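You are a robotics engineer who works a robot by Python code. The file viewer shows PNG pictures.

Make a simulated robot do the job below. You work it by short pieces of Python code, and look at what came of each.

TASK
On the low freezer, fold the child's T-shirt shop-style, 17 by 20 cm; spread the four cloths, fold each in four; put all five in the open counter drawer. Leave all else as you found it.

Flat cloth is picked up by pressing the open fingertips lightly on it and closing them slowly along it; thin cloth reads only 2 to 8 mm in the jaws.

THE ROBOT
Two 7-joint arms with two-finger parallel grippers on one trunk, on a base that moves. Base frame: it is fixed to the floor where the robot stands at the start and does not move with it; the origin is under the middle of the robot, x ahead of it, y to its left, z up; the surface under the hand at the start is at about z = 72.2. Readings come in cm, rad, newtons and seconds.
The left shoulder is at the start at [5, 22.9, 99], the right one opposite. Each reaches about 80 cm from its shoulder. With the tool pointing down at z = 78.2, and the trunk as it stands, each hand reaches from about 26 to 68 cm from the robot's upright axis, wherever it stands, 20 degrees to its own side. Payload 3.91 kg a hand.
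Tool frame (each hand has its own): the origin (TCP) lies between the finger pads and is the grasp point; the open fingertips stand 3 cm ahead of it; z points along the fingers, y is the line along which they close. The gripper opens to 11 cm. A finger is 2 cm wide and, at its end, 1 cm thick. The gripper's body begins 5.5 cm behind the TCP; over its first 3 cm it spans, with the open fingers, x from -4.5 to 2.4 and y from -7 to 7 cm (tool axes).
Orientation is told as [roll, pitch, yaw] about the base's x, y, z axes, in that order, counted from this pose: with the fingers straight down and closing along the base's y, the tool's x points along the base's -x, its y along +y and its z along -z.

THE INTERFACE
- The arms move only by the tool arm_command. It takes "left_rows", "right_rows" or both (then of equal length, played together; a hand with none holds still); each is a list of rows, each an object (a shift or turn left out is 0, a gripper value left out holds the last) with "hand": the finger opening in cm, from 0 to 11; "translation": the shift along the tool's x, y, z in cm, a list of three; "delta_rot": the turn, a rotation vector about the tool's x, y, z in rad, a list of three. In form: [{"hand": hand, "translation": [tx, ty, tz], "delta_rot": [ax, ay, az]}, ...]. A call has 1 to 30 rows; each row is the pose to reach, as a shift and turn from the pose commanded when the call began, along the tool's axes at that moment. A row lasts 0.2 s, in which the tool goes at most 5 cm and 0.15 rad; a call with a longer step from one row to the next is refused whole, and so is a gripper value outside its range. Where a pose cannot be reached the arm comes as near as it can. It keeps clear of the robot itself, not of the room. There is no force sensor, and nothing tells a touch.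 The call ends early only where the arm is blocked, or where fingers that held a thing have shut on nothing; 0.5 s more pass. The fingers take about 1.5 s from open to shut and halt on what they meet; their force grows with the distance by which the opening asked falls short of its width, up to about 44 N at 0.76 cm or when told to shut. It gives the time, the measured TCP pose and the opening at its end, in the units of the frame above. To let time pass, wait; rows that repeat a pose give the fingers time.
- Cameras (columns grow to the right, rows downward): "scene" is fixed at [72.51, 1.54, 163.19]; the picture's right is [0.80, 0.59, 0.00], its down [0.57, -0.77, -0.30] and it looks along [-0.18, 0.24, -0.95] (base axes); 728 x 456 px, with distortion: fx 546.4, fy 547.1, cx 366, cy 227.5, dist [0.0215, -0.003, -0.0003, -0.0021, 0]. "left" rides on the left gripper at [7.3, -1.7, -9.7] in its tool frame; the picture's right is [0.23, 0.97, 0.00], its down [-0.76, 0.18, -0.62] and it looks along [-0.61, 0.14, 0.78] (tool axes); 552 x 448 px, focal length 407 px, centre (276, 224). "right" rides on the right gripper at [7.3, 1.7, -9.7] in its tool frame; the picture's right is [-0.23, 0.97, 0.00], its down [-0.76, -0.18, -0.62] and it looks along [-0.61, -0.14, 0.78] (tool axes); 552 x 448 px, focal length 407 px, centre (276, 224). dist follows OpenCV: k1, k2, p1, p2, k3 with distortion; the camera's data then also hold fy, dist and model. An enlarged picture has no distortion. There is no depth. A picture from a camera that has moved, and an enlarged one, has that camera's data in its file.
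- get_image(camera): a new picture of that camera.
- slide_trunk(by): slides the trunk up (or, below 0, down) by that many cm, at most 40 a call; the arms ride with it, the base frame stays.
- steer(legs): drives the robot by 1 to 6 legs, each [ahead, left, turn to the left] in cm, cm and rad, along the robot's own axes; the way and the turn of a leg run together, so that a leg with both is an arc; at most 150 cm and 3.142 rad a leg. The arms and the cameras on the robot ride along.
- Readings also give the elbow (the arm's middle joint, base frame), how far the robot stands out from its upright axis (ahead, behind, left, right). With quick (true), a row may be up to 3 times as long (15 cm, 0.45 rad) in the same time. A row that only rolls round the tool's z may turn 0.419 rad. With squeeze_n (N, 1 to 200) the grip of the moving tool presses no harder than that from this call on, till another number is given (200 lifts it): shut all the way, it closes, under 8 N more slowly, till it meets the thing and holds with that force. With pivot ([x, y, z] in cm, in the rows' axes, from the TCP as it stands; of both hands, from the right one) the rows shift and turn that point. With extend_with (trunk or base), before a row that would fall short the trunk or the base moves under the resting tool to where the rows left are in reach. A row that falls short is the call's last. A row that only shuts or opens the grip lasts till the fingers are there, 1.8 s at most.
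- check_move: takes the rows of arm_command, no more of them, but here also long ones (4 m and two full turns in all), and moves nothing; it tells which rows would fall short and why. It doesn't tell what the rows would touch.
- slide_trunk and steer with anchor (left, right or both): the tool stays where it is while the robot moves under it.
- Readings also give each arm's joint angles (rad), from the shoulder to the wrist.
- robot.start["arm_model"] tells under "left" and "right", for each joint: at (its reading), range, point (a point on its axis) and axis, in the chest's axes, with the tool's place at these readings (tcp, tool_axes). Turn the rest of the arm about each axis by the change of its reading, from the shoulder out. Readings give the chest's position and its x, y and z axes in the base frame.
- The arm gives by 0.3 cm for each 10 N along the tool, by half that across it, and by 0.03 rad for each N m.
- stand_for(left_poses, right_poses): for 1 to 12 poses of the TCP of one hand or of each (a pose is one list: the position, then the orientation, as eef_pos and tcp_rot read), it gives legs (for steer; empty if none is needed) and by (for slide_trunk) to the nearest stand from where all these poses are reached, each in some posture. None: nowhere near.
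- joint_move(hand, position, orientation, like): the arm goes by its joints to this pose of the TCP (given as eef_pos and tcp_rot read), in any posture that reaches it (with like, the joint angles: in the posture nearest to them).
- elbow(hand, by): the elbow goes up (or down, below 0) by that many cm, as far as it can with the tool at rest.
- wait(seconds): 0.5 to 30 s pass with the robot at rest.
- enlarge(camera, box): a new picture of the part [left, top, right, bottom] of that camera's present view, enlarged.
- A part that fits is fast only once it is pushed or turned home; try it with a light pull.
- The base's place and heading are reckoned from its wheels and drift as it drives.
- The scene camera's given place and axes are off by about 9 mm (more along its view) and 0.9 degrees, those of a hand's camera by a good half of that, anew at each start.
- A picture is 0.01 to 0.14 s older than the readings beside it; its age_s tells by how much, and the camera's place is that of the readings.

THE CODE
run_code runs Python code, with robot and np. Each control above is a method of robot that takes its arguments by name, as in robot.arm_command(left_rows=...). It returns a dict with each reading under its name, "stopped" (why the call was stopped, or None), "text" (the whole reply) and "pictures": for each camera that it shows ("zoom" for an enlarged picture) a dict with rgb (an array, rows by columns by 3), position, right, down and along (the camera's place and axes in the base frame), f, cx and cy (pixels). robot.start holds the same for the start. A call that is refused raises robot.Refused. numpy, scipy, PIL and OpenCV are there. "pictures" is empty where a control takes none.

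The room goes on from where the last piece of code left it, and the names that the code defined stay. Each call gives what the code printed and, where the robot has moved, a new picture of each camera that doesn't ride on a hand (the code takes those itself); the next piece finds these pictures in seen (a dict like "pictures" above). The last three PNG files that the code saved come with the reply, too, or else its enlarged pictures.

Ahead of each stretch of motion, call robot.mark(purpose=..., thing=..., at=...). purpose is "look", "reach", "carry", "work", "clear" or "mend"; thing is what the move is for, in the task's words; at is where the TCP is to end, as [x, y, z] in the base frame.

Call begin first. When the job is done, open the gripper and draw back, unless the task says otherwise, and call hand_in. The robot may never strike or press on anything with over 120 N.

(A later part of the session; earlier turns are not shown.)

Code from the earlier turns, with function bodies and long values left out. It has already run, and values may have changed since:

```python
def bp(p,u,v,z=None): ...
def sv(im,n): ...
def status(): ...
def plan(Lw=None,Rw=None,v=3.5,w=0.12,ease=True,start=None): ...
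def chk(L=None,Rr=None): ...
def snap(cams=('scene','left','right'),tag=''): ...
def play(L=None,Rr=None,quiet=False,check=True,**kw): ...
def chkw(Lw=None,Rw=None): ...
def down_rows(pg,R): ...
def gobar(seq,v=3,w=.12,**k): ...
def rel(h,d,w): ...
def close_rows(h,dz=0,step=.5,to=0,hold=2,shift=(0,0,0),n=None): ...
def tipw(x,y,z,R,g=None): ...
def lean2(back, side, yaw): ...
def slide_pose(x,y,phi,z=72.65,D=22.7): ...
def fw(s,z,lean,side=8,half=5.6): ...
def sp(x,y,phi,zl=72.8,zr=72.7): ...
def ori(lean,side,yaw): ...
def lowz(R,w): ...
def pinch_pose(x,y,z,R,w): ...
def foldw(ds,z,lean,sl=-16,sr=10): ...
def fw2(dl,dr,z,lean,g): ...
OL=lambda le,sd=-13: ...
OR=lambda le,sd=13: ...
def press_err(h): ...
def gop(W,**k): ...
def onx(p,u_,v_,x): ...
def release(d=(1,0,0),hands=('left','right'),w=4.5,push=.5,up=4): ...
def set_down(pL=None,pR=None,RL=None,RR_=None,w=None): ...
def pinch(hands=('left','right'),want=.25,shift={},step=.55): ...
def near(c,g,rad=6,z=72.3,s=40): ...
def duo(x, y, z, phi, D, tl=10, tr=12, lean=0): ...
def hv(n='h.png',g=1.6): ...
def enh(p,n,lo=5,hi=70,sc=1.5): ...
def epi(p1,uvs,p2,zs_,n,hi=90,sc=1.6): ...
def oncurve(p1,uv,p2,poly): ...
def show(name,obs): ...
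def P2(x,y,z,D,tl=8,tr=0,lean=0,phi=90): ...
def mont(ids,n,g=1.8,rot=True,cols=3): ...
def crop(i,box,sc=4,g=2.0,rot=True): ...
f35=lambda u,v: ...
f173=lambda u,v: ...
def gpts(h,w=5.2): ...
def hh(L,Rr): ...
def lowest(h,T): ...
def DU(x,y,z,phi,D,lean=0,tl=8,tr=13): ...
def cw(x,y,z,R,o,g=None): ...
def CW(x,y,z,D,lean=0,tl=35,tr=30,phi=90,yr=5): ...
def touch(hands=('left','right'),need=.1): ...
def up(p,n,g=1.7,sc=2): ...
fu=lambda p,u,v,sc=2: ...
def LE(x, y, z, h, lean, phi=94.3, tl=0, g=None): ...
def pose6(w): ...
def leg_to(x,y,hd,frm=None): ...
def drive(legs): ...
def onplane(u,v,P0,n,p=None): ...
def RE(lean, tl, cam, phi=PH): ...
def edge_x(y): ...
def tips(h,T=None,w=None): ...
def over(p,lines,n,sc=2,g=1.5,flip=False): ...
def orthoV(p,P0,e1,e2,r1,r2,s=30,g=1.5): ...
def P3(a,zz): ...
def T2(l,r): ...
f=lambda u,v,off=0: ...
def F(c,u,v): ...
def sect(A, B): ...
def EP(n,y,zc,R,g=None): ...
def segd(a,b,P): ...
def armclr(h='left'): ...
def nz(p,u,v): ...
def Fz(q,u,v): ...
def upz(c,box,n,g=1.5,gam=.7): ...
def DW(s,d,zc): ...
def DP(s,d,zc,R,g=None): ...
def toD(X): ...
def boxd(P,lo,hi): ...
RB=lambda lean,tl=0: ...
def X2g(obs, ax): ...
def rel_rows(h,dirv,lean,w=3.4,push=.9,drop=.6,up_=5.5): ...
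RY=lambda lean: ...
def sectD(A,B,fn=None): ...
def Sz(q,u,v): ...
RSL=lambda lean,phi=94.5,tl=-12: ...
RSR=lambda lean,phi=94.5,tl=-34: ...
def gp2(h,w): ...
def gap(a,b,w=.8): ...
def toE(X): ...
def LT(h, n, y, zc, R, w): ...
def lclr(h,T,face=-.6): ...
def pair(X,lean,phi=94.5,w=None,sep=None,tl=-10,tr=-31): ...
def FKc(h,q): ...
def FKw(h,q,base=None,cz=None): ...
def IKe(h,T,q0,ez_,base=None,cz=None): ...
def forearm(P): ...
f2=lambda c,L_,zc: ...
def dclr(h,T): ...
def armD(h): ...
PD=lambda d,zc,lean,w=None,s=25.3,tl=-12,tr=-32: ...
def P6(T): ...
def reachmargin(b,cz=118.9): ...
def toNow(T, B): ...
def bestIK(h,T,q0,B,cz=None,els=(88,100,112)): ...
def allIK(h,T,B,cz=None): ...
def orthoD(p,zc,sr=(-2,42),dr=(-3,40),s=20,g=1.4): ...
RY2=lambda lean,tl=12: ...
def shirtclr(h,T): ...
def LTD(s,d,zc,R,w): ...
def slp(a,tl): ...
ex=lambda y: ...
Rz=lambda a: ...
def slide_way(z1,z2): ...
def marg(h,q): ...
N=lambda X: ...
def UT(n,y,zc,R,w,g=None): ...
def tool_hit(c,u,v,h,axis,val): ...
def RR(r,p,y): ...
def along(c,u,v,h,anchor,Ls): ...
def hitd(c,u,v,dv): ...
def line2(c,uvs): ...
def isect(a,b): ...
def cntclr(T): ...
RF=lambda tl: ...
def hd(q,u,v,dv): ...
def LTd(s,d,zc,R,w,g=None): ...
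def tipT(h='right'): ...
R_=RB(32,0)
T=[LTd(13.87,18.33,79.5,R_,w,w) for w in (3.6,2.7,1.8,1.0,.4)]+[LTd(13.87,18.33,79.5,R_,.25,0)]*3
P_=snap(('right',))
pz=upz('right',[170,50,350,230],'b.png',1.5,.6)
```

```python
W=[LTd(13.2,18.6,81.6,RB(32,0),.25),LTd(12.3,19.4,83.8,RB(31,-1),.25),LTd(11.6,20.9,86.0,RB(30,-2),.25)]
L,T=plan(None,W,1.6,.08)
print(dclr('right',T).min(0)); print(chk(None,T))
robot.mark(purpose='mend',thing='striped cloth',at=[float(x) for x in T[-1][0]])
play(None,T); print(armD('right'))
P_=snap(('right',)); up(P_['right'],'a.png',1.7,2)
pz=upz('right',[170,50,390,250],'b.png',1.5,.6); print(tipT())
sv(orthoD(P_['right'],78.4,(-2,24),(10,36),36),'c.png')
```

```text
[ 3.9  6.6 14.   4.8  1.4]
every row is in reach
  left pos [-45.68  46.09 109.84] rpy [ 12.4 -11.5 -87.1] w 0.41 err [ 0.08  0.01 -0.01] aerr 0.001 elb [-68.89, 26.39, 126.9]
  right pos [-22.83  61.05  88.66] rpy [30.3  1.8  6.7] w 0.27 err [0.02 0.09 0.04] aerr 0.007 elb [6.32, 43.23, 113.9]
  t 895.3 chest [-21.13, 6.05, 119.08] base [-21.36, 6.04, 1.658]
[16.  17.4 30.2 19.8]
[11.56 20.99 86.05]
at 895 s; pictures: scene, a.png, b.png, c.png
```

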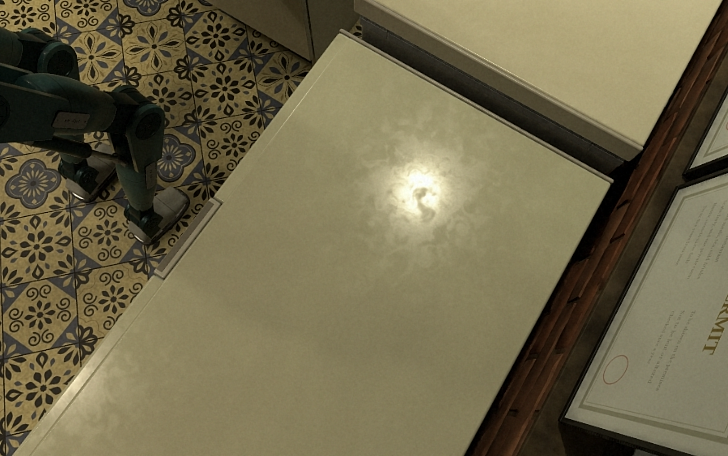

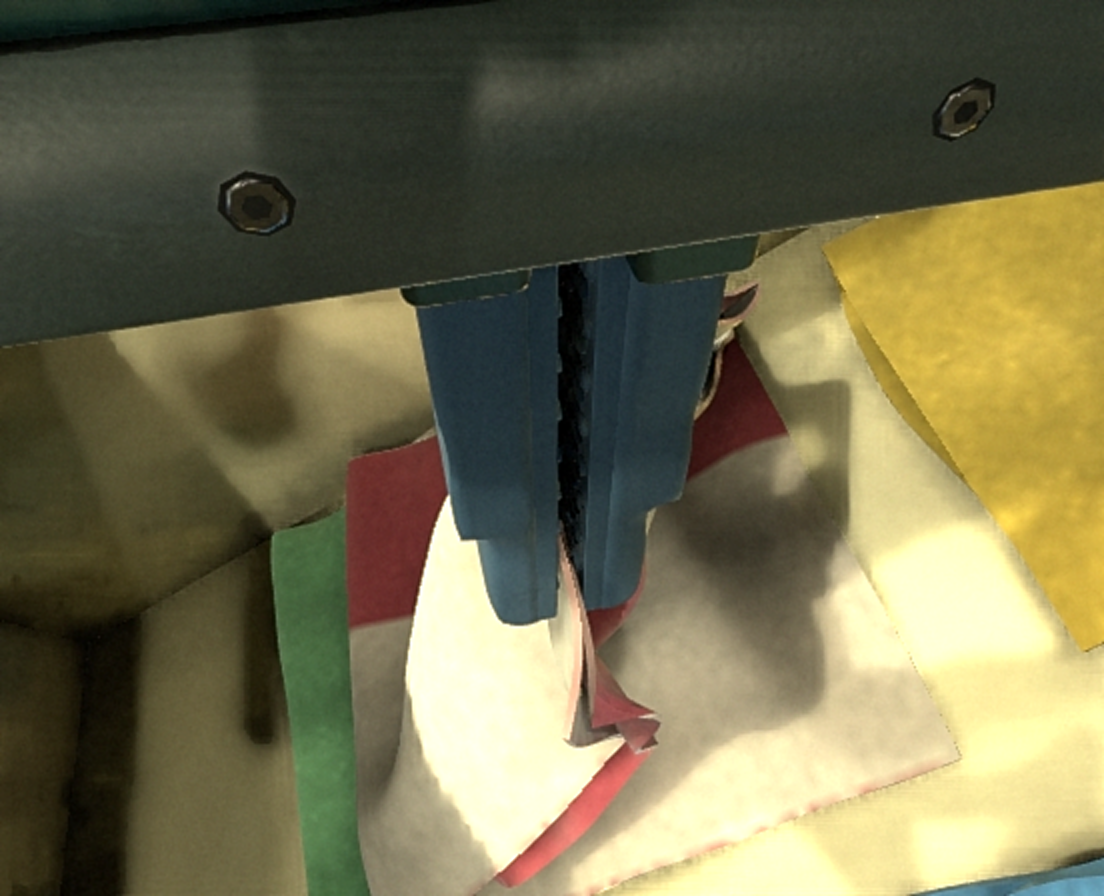

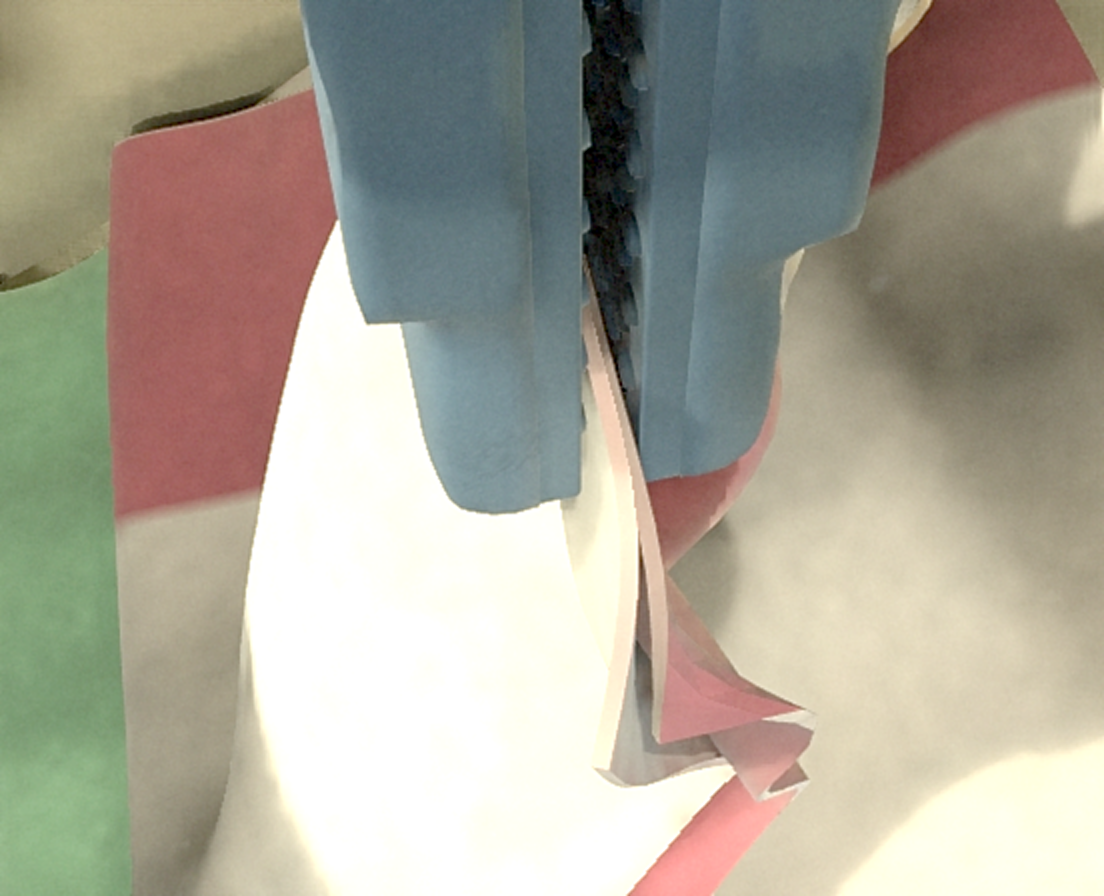

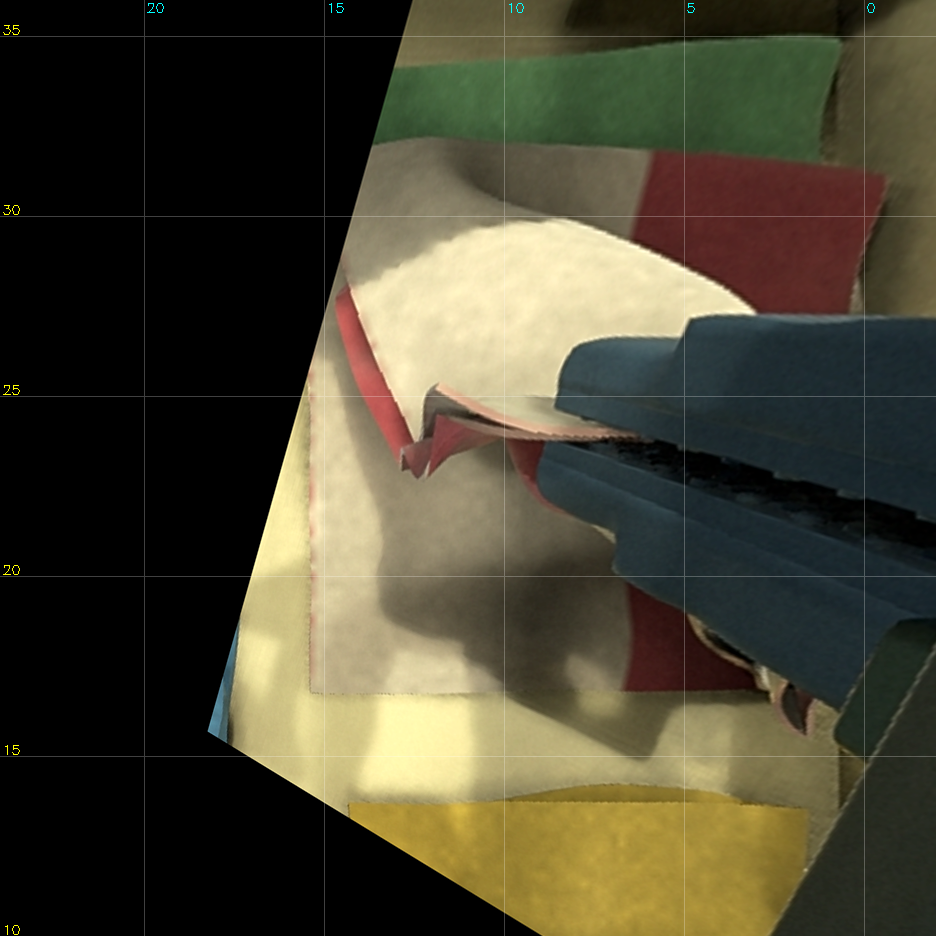

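```python
def ub(u0,v0,u1,v1): # box in the 2x flipped picture -> raw box
    return [int(551-u1/2),int(447-v1/2),int(551-u0/2),int(447-v0/2)]
pz=upz('right',ub(520,600,720,790),'a.png',1.15,.8)
pz2=upz('right',ub(600,260,820,460),'b.png',1.6,.6)
pz3=upz('right',ub(380,700,680,894),'c.png',1.0,.9)
```

```text
at 895 s; pictures: a.png, b.png, c.png
```

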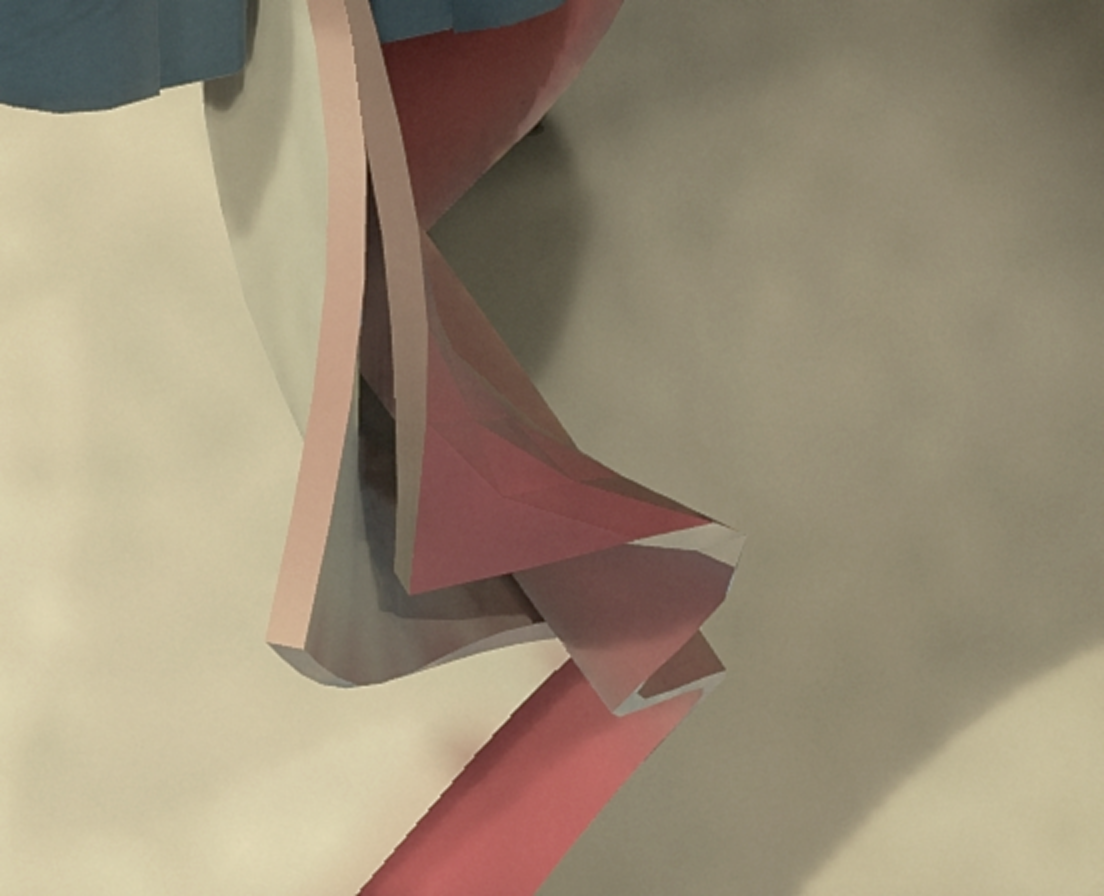

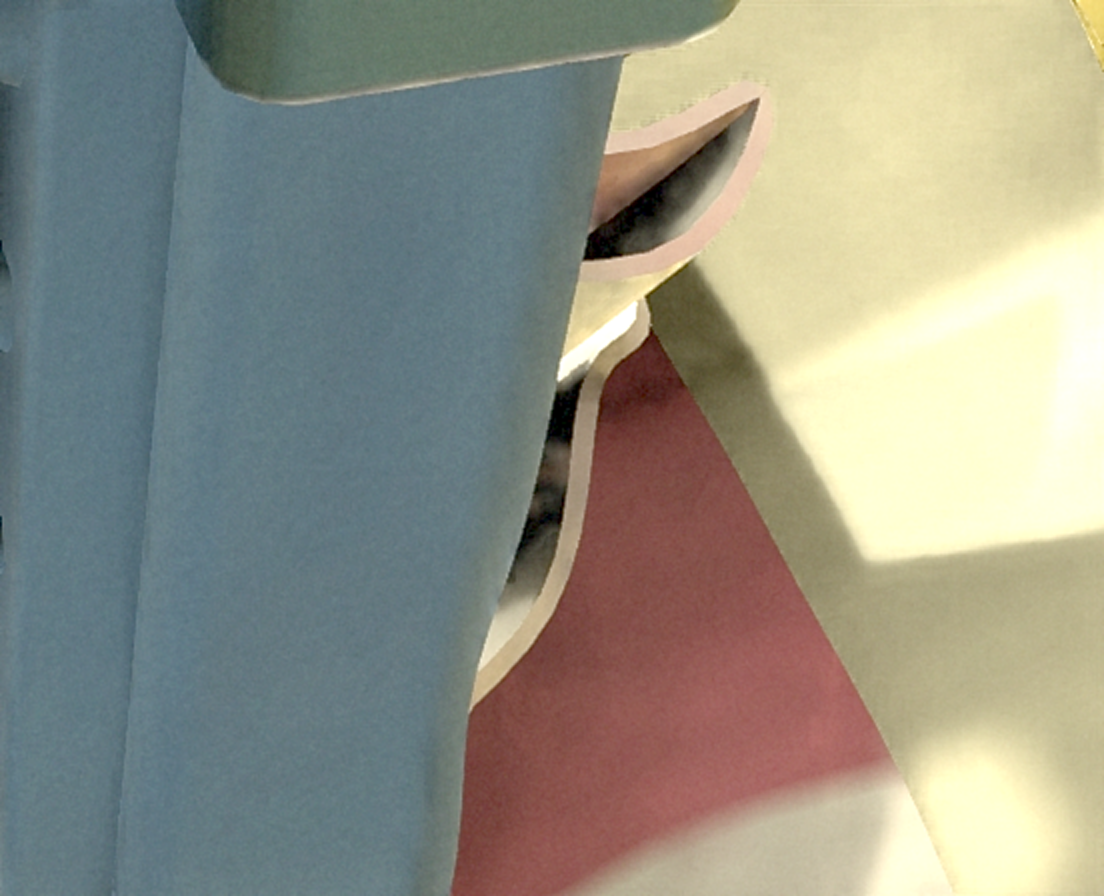

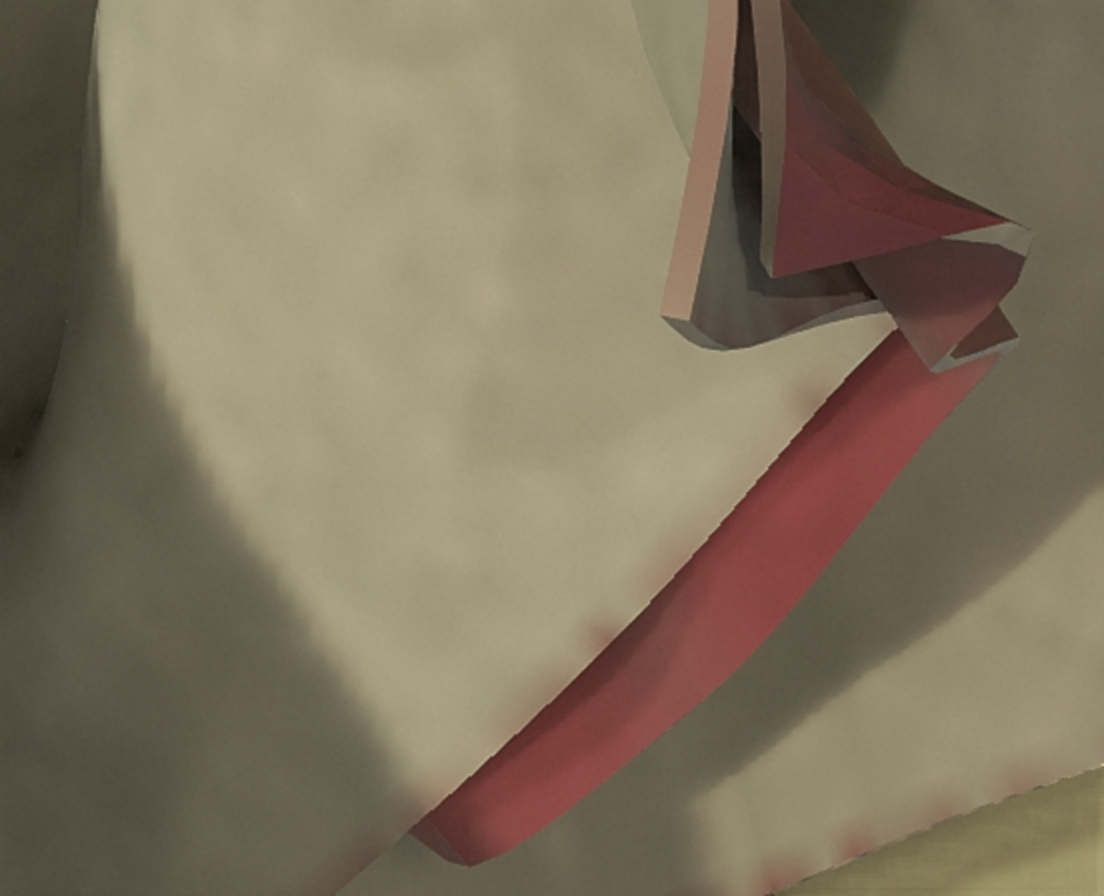

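```python
for ln,d_,z_ in((50,24.5,87.3),(55,25,87.3),(58,25,87.5)):
    W=[LTd(11.6,22.8,87.0,RB((30+ln)/2,-2),.25),LTd(11.6,d_,z_,RB(ln,-2),.25)]
    L,T=plan(None,W,1.6,.08)
    p,R,_=T[-1]; wr=toD(p-19*R[:,2])
    print(ln,len(T),dclr('right',T).min(0),chk(None,T),np.round(wr,1), np.round(toD(p+R@np.array([7.3,1.7,-9.7])),1))
```

```text
50 6 [ 7.1  6.4 17.1  3.4  7.5] every row is in reach [ 10.8   7.8 101.5] [18.5 15.8 97. ]
55 7 [ 5.4  6.4 16.9  3.2  7.5] every row is in reach [ 10.8   7.1 100. ] [18.5 15.5 96.2]
58 8 [ 4.4  6.4 16.8  3.3  7.4] every row is in reach [10.8  6.5 99.2] [18.5 15.  95.9]
at 895 s; pictures: scene
```

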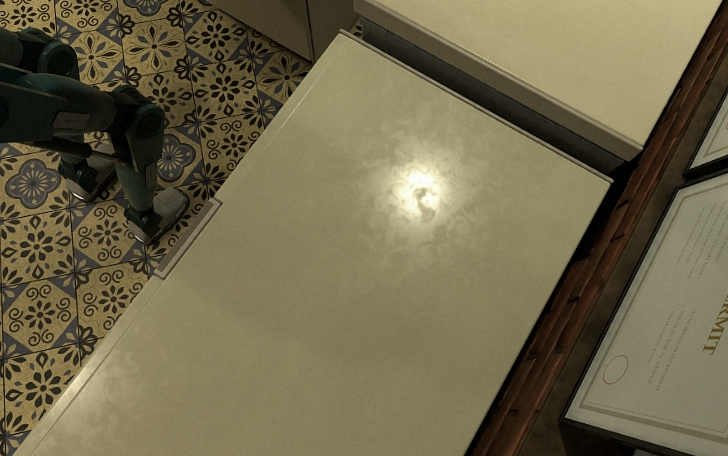

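```python
W=[LTd(11.6,22.8,87.1,RB(40,-2),.25),LTd(11.6,24.6,87.6,RB(52,-2),.25)]
L,T=plan(None,W,1.6,.08)
robot.mark(purpose='mend',thing='striped cloth',at=[float(x) for x in T[-1][0]])
play(None,T); print(armD('right'))
P2=snap(('right',)); up(P2['right'],'a.png',1.7,2)
pz=upz('right',ub(480,450,960,850),'b.png',1.4,.6); print(tipT())
```

```text
left pos [-45.67  46.09 109.85] rpy [ 12.3 -11.5 -87.1] w 0.41 err [0.09 0.01 0.  ] aerr 0.001 elb [-68.89, 26.39, 126.9]
  right pos [-23.09  63.79  89.56] rpy [52.   1.1  7.5] w 0.27 err [0.06 0.03 0.05] aerr 0.003 elb [6.39, 42.8, 112.11]
  t 896.7 chest [-21.12, 6.05, 119.09] base [-21.36, 6.04, 1.658]
[11.4 14.2 28.6 20.9]
[11.53 24.62 87.64]
at 897 s; pictures: scene, a.png, b.png
```

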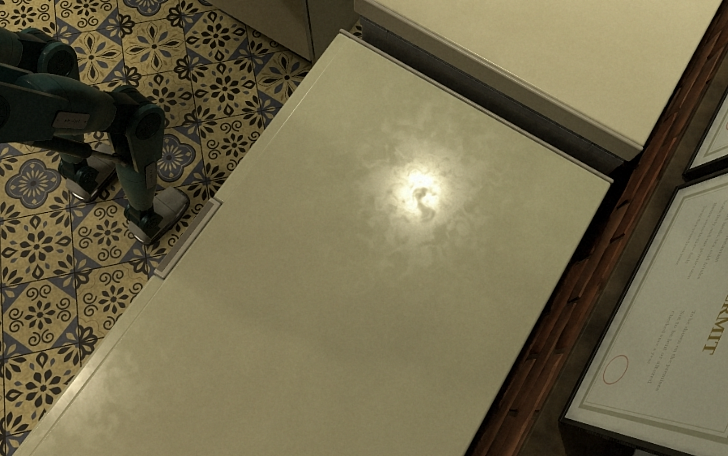

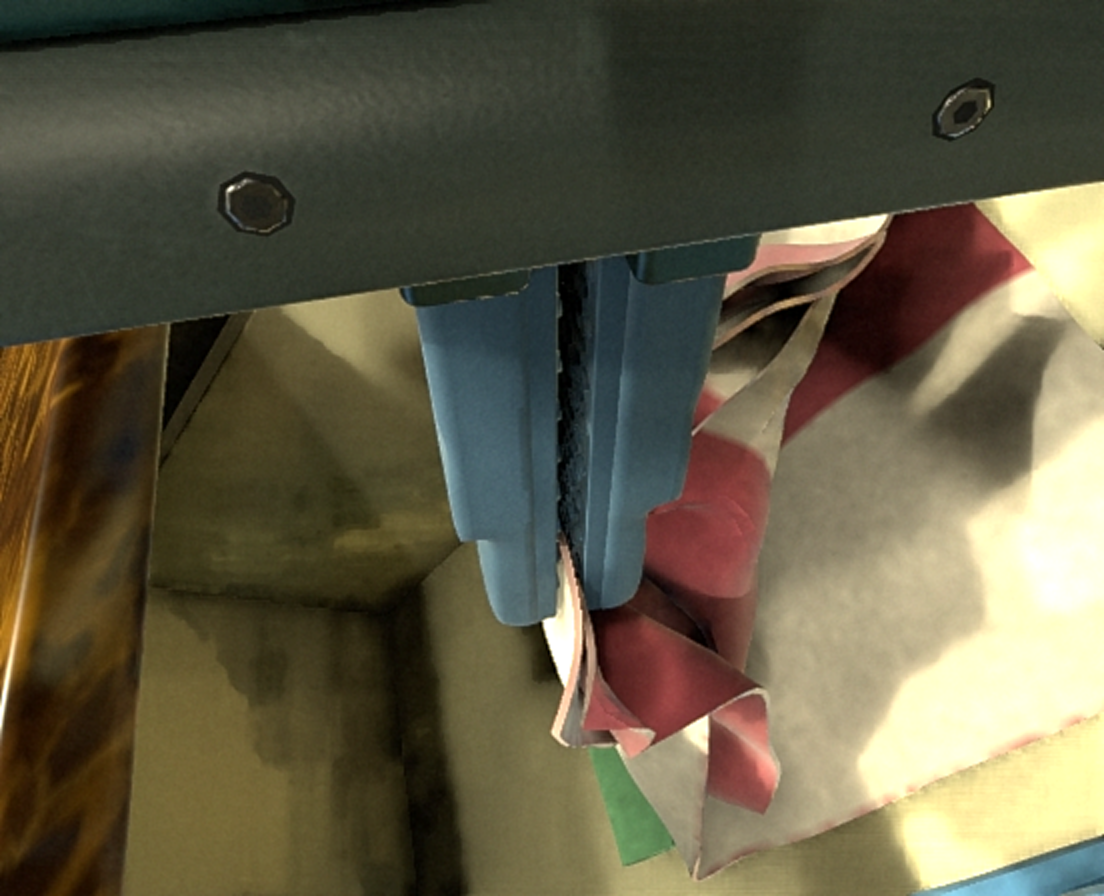

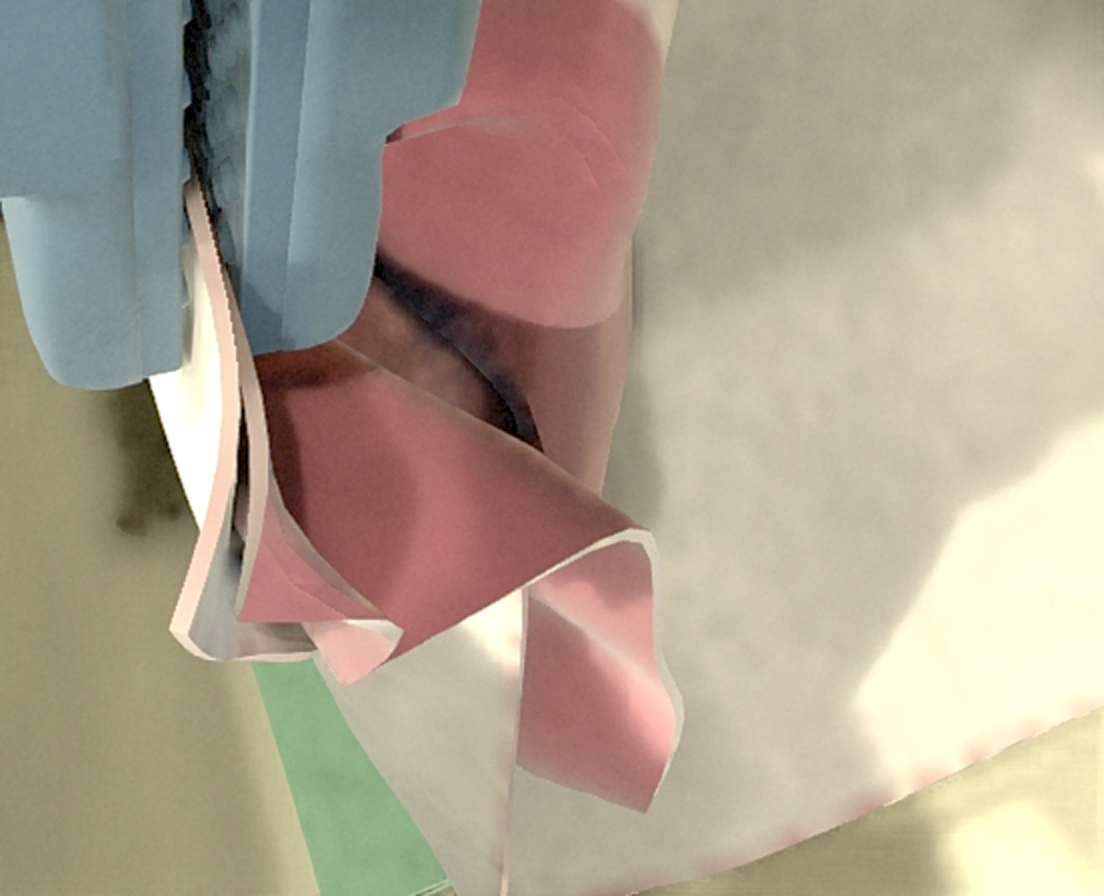

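```python
pz=upz('right',ub(620,200,940,480),'a.png',1.4,.6)
pz2=upz('right',ub(590,400,830,660),'b.png',1.4,.6)
# rays for a few features
c=P2['right']
for nm,(u,v) in dict(crease_top=(650,512),crease_low=(735,597),l2bulge=(765,690),l2kink=(765,812),l2in=(706,795),spine_corner=(697,878),bound=(695,434),bound_low=(770,460)).items():
    o=[]
    for zc in (80,82,84,86): o.append(np.round(toD(bp(*F(c,u,v),zc))[:2],1).tolist())
    print(nm,o)
```

```text
crease_top [[6.7, 27.8], [8.0, 26.4], [9.4, 24.9], [10.8, 23.5]]
crease_low [[10.3, 26.2], [11.3, 25.0], [12.2, 23.7], [13.2, 22.5]]
l2bulge [[12.7, 26.4], [13.4, 25.1], [14.0, 23.9], [14.7, 22.6]]
l2kink [[15.1, 27.6], [15.5, 26.2], [15.9, 24.8], [16.3, 23.4]]
l2in [[14.2, 29.1], [14.7, 27.5], [15.2, 25.9], [15.7, 24.3]]
spine_corner [[15.8, 30.2], [16.1, 28.5], [16.4, 26.7], [16.7, 25.0]]
bound [[5.5, 25.4], [7.0, 24.3], [8.6, 23.1], [10.1, 21.9]]
bound_low [[7.7, 23.7], [9.0, 22.7], [10.2, 21.8], [11.5, 20.8]]
at 897 s; pictures: a.png, b.png
```

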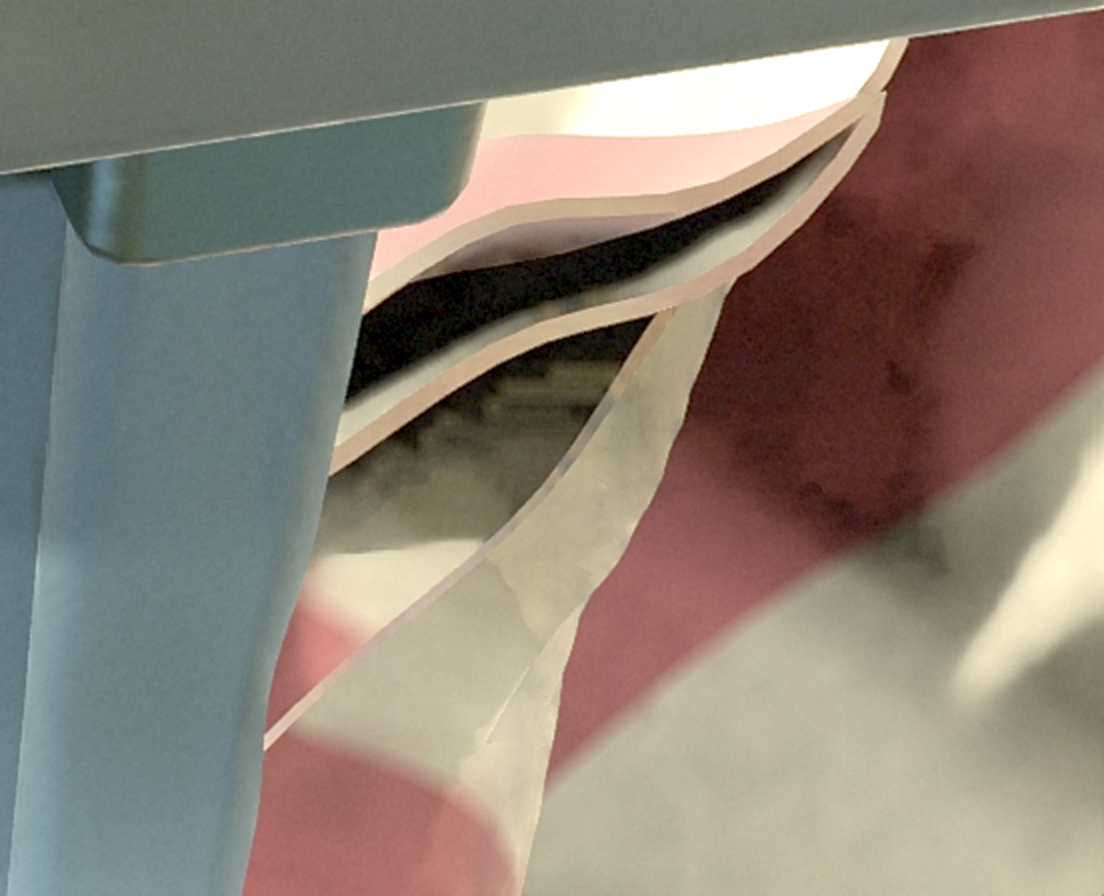

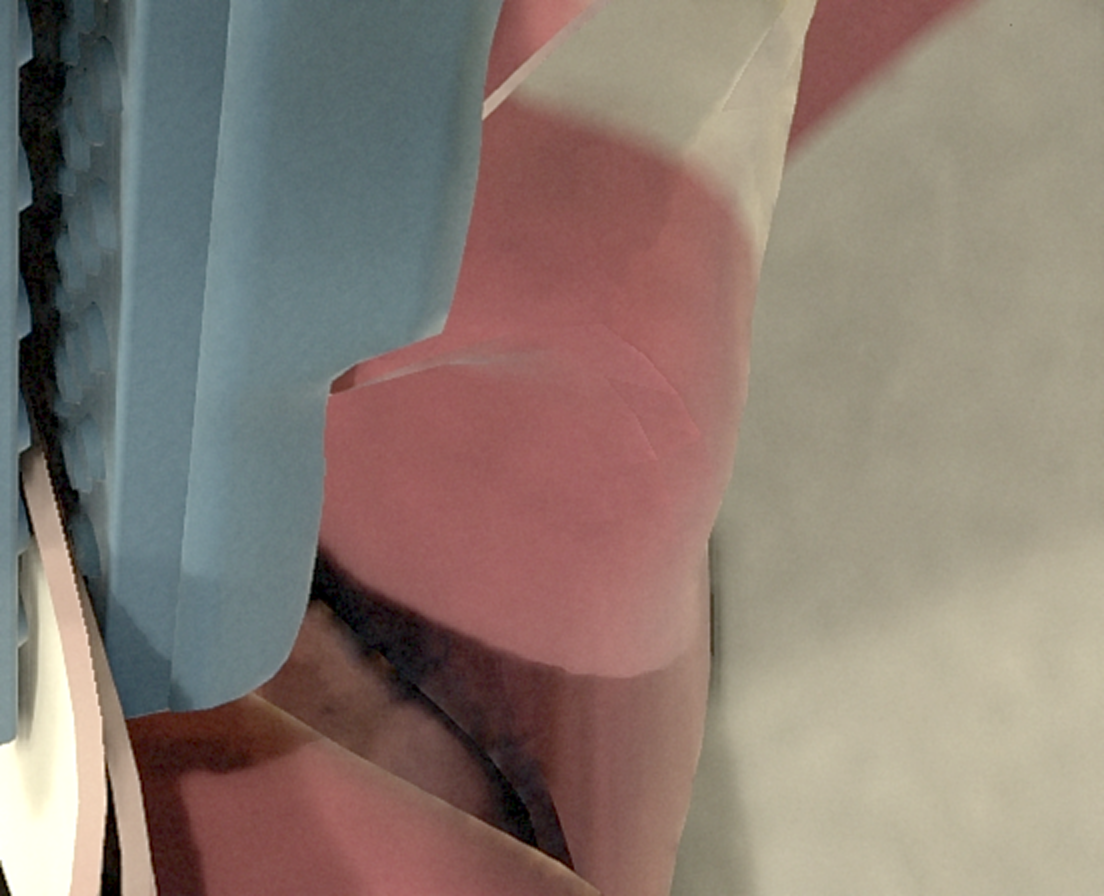

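```python
W=[LTd(12.0,21.0,85.6,RB(41,-1),.25),LTd(12.8,18.8,82.8,RB(34,0),.25),LTd(13.5,18.0,81.0,RB(32,0),.25),LTd(14.2,18.3,79.8,RB(32,0),.25)]
L,T=plan(None,W,1.7,.08)
print(dclr('right',T).min(0),shirtclr('right',T).min())
robot.mark(purpose='mend',thing='striped cloth',at=[float(x) for x in T[-1][0]])
play(None,T); print(armD('right'))
P2=snap(('right',)); up(P2['right'],'a.png',1.7,2)
pz=upz('right',ub(440,450,900,850),'b.png',1.3,.7); print(tipT())
sv(orthoD(P2['right'],79,(-2,24),(10,36),36),'c.png')
```

```text
[ 3.7  6.5 13.5  3.8  1.1] 2.3
  left pos [-45.66  46.09 109.85] rpy [ 12.3 -11.5 -87.1] w 0.41 err [0.1  0.01 0.  ] aerr 0.001 elb [-68.89, 26.39, 126.9]
  right pos [-25.22  58.1   82.39] rpy [32.2  0.1  6.1] w 0.27 err [0.04 0.1  0.02] aerr 0.004 elb [3.19, 42.61, 109.8]
  t 898.8 chest [-21.12, 6.05, 119.07] base [-21.36, 6.04, 1.658]
[ 8.9 13.  24.5 21. ]
[14.16 18.4  79.82]
at 899 s; pictures: scene, a.png, b.png, c.png
```

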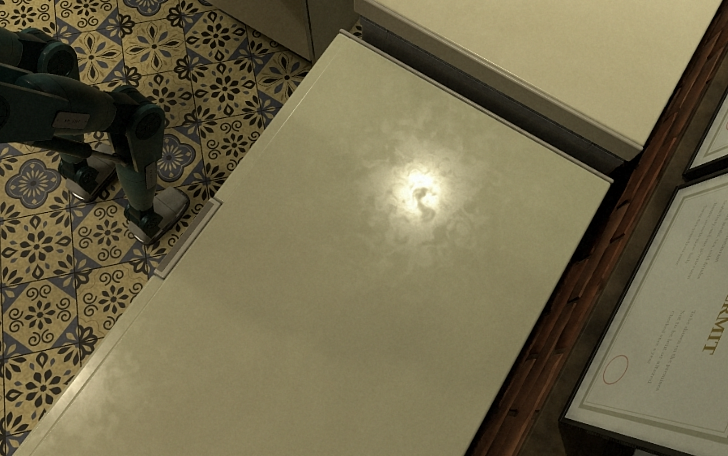

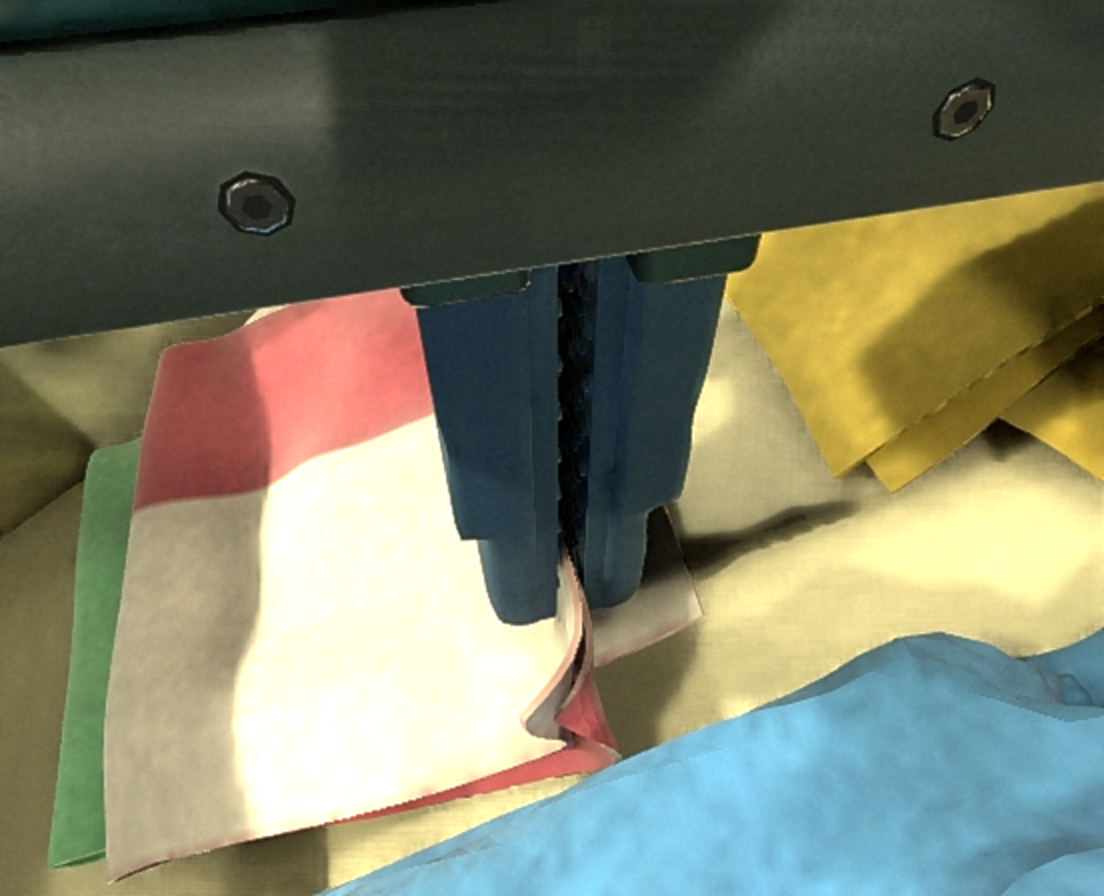

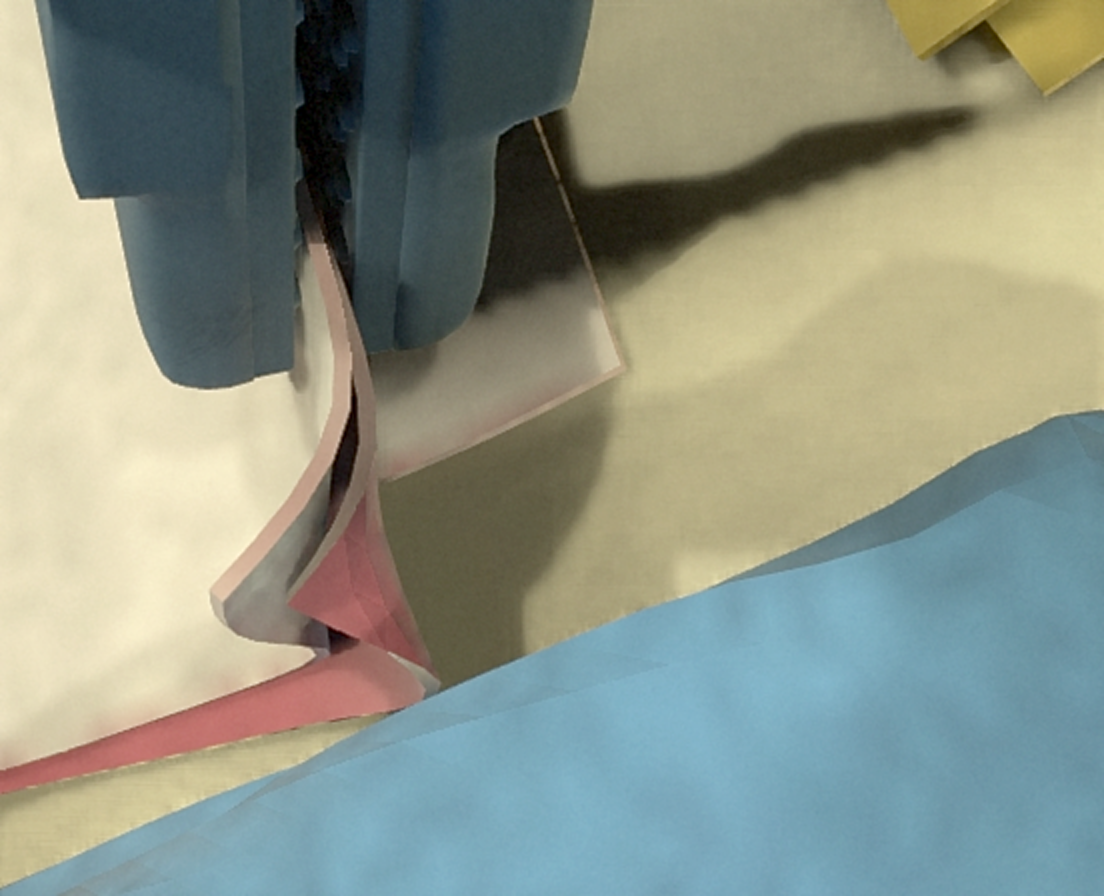

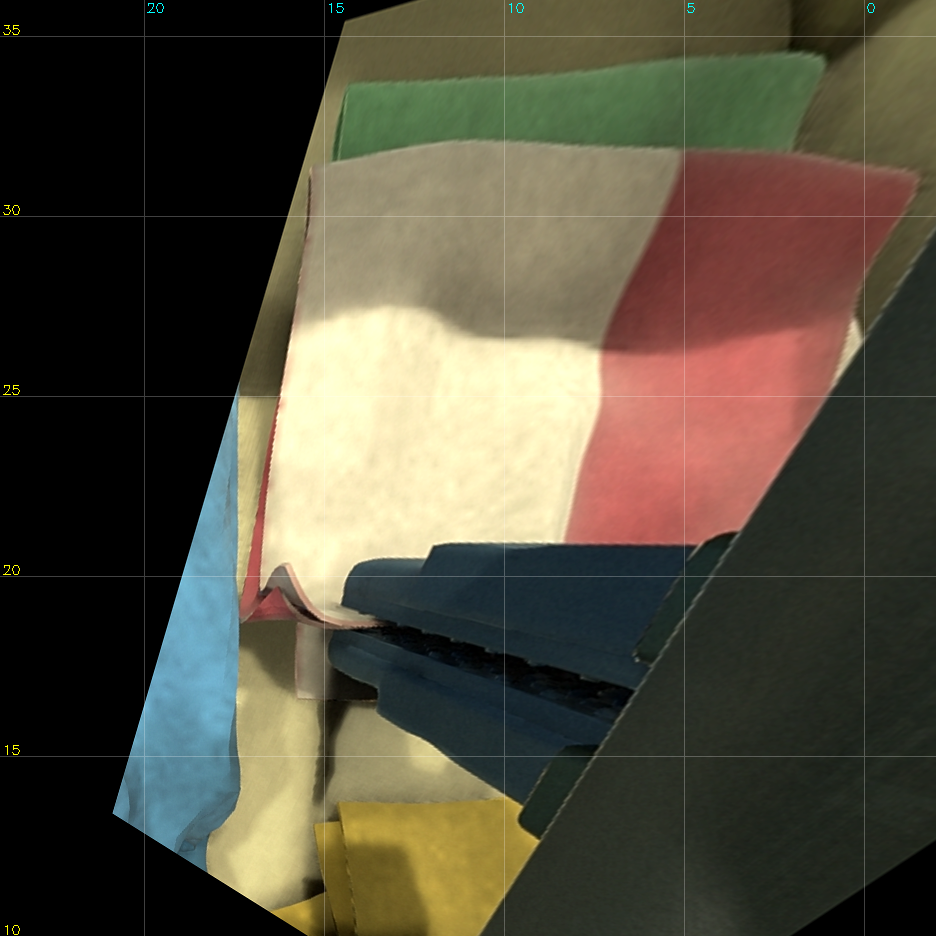

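```python
R_=RB(32,0)
T=[LTd(14.2,18.35,79.75,R_,w,w) for w in (1.3,2.2,3.0)]+[LTd(14.2,18.35,79.7,R_,3.0,3.0)]+[LTd(s_,18.35,79.7,R_,3.0,3.0) for s_ in(14.5,14.9,15.3,15.7,15.8)]
print(dclr('right',T).min(0),shirtclr('right',T).min())
robot.mark(purpose='mend',thing='striped cloth',at=[float(x) for x in T[-1][0]])
play(None,T); print(armD('right'))
P2=snap(('right',)); up(P2['right'],'a.png',1.7,2)
pz=upz('right',ub(440,380,940,820),'b.png',1.3,.7); print(tipT())
sv(orthoD(P2['right'],79,(-2,24),(10,36),36),'c.png')
```

```text
[ 4.3  9.3 11.9  6.6  1.2] 0.7
  left pos [-45.67  46.09 109.85] rpy [ 12.3 -11.5 -87.1] w 0.41 err [0.09 0.01 0.  ] aerr 0.001 elb [-68.89, 26.39, 126.9]
  right pos [-26.96  59.08  83.05] rpy [32.2  0.1  6.1] w 3.01 err [0.02 0.04 0.05] aerr 0.004 elb [1.52, 42.7, 110.01]
  t 900.9 chest [-21.13, 6.05, 119.07] base [-21.36, 6.04, 1.658]
[10.1 14.1 23.2 20. ]
[15.79 18.39 79.75]
at 901 s; pictures: scene, a.png, b.png, c.png
```

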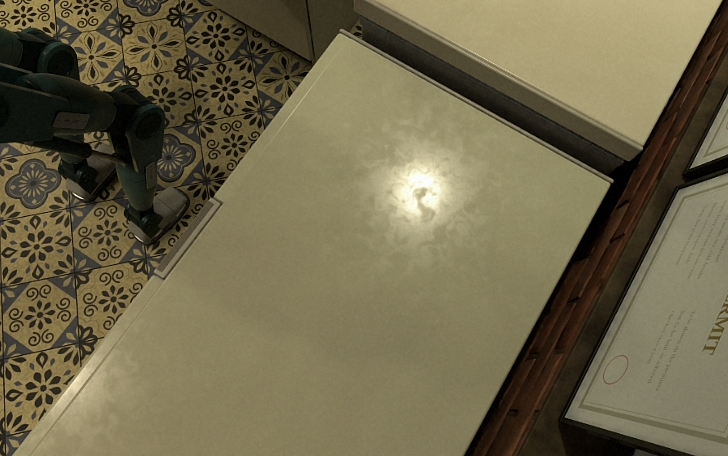

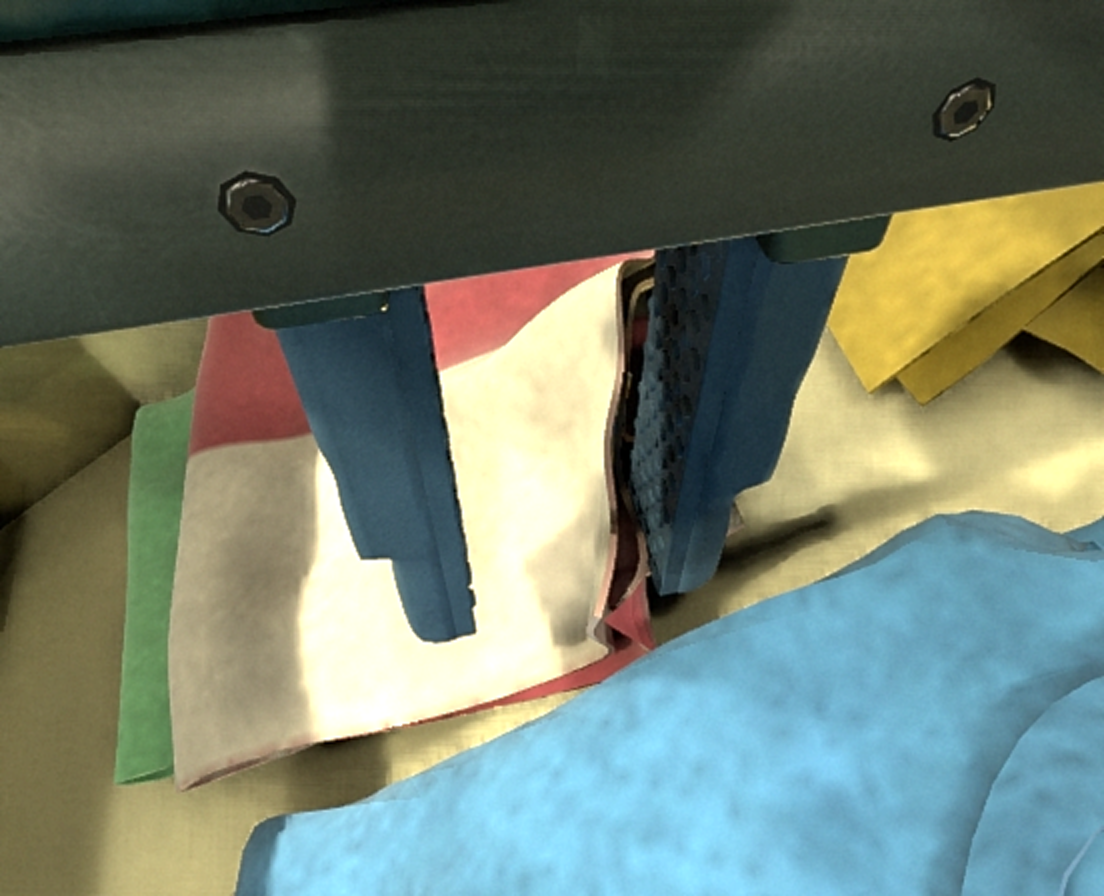

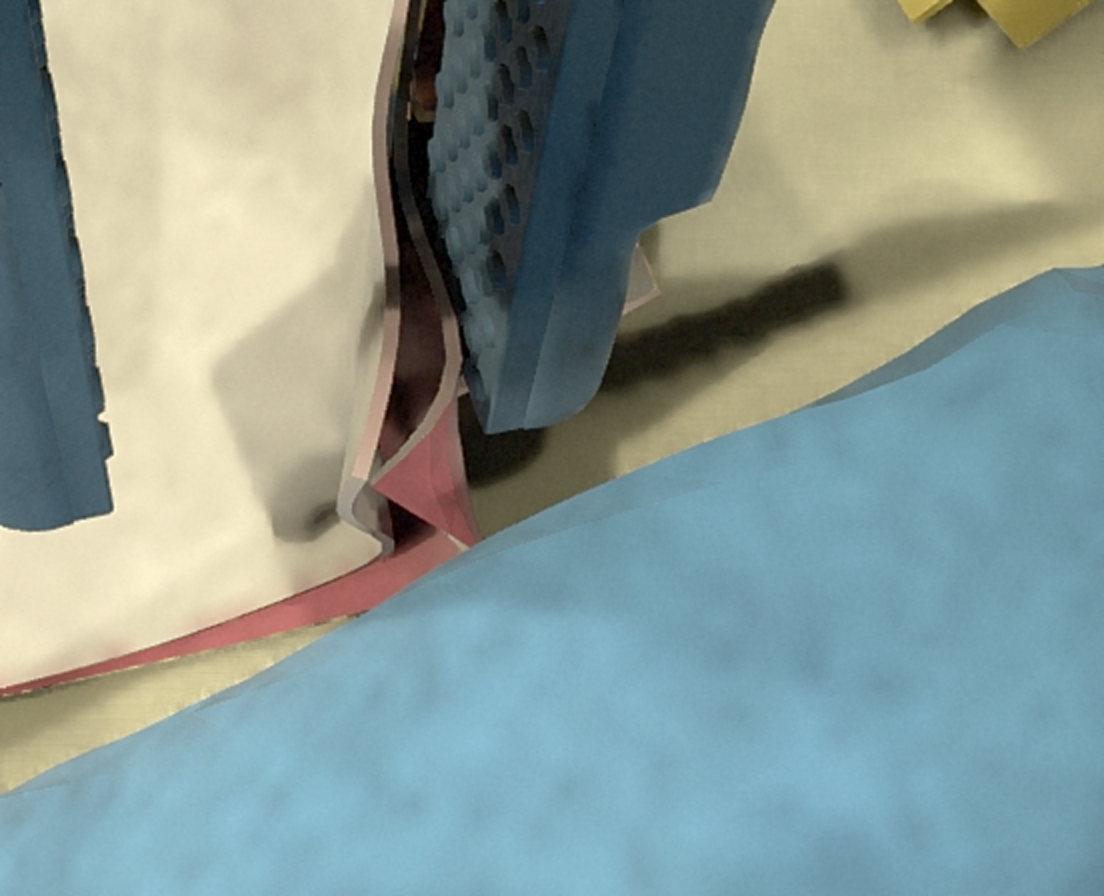

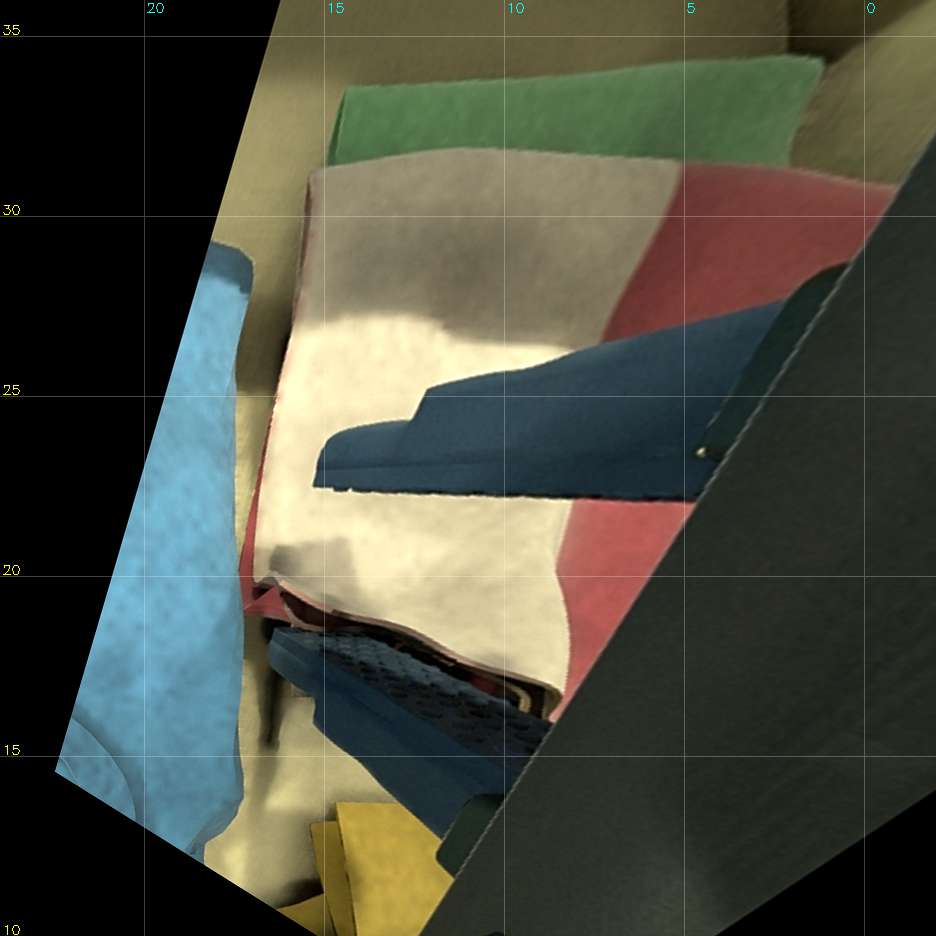

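```python
pz=upz('right',ub(540,250,760,480),'a.png',2.2,.5)
pz2=upz('right',ub(560,380,720,540),'b.png',2.6,.5)
c=P2['right']
for nm,(u,v) in dict(l3=(628,440),l3b=(640,290),l2=(643,560)).items():
    print(nm,[np.round(toD(bp(*F(c,u,v),zc))[:2],1).tolist() for zc in (78.5,79.5,80.5,81.5)])
```

```text
l3 [[12.7, 18.1], [13.4, 17.8], [14.2, 17.5], [14.9, 17.2]]
l3b [[9.0, 16.5], [10.0, 16.3], [11.0, 16.2], [12.1, 16.0]]
l2 [[15.4, 18.6], [16.0, 18.3], [16.5, 18.0], [17.1, 17.7]]
at 901 s; pictures: a.png, b.png
```

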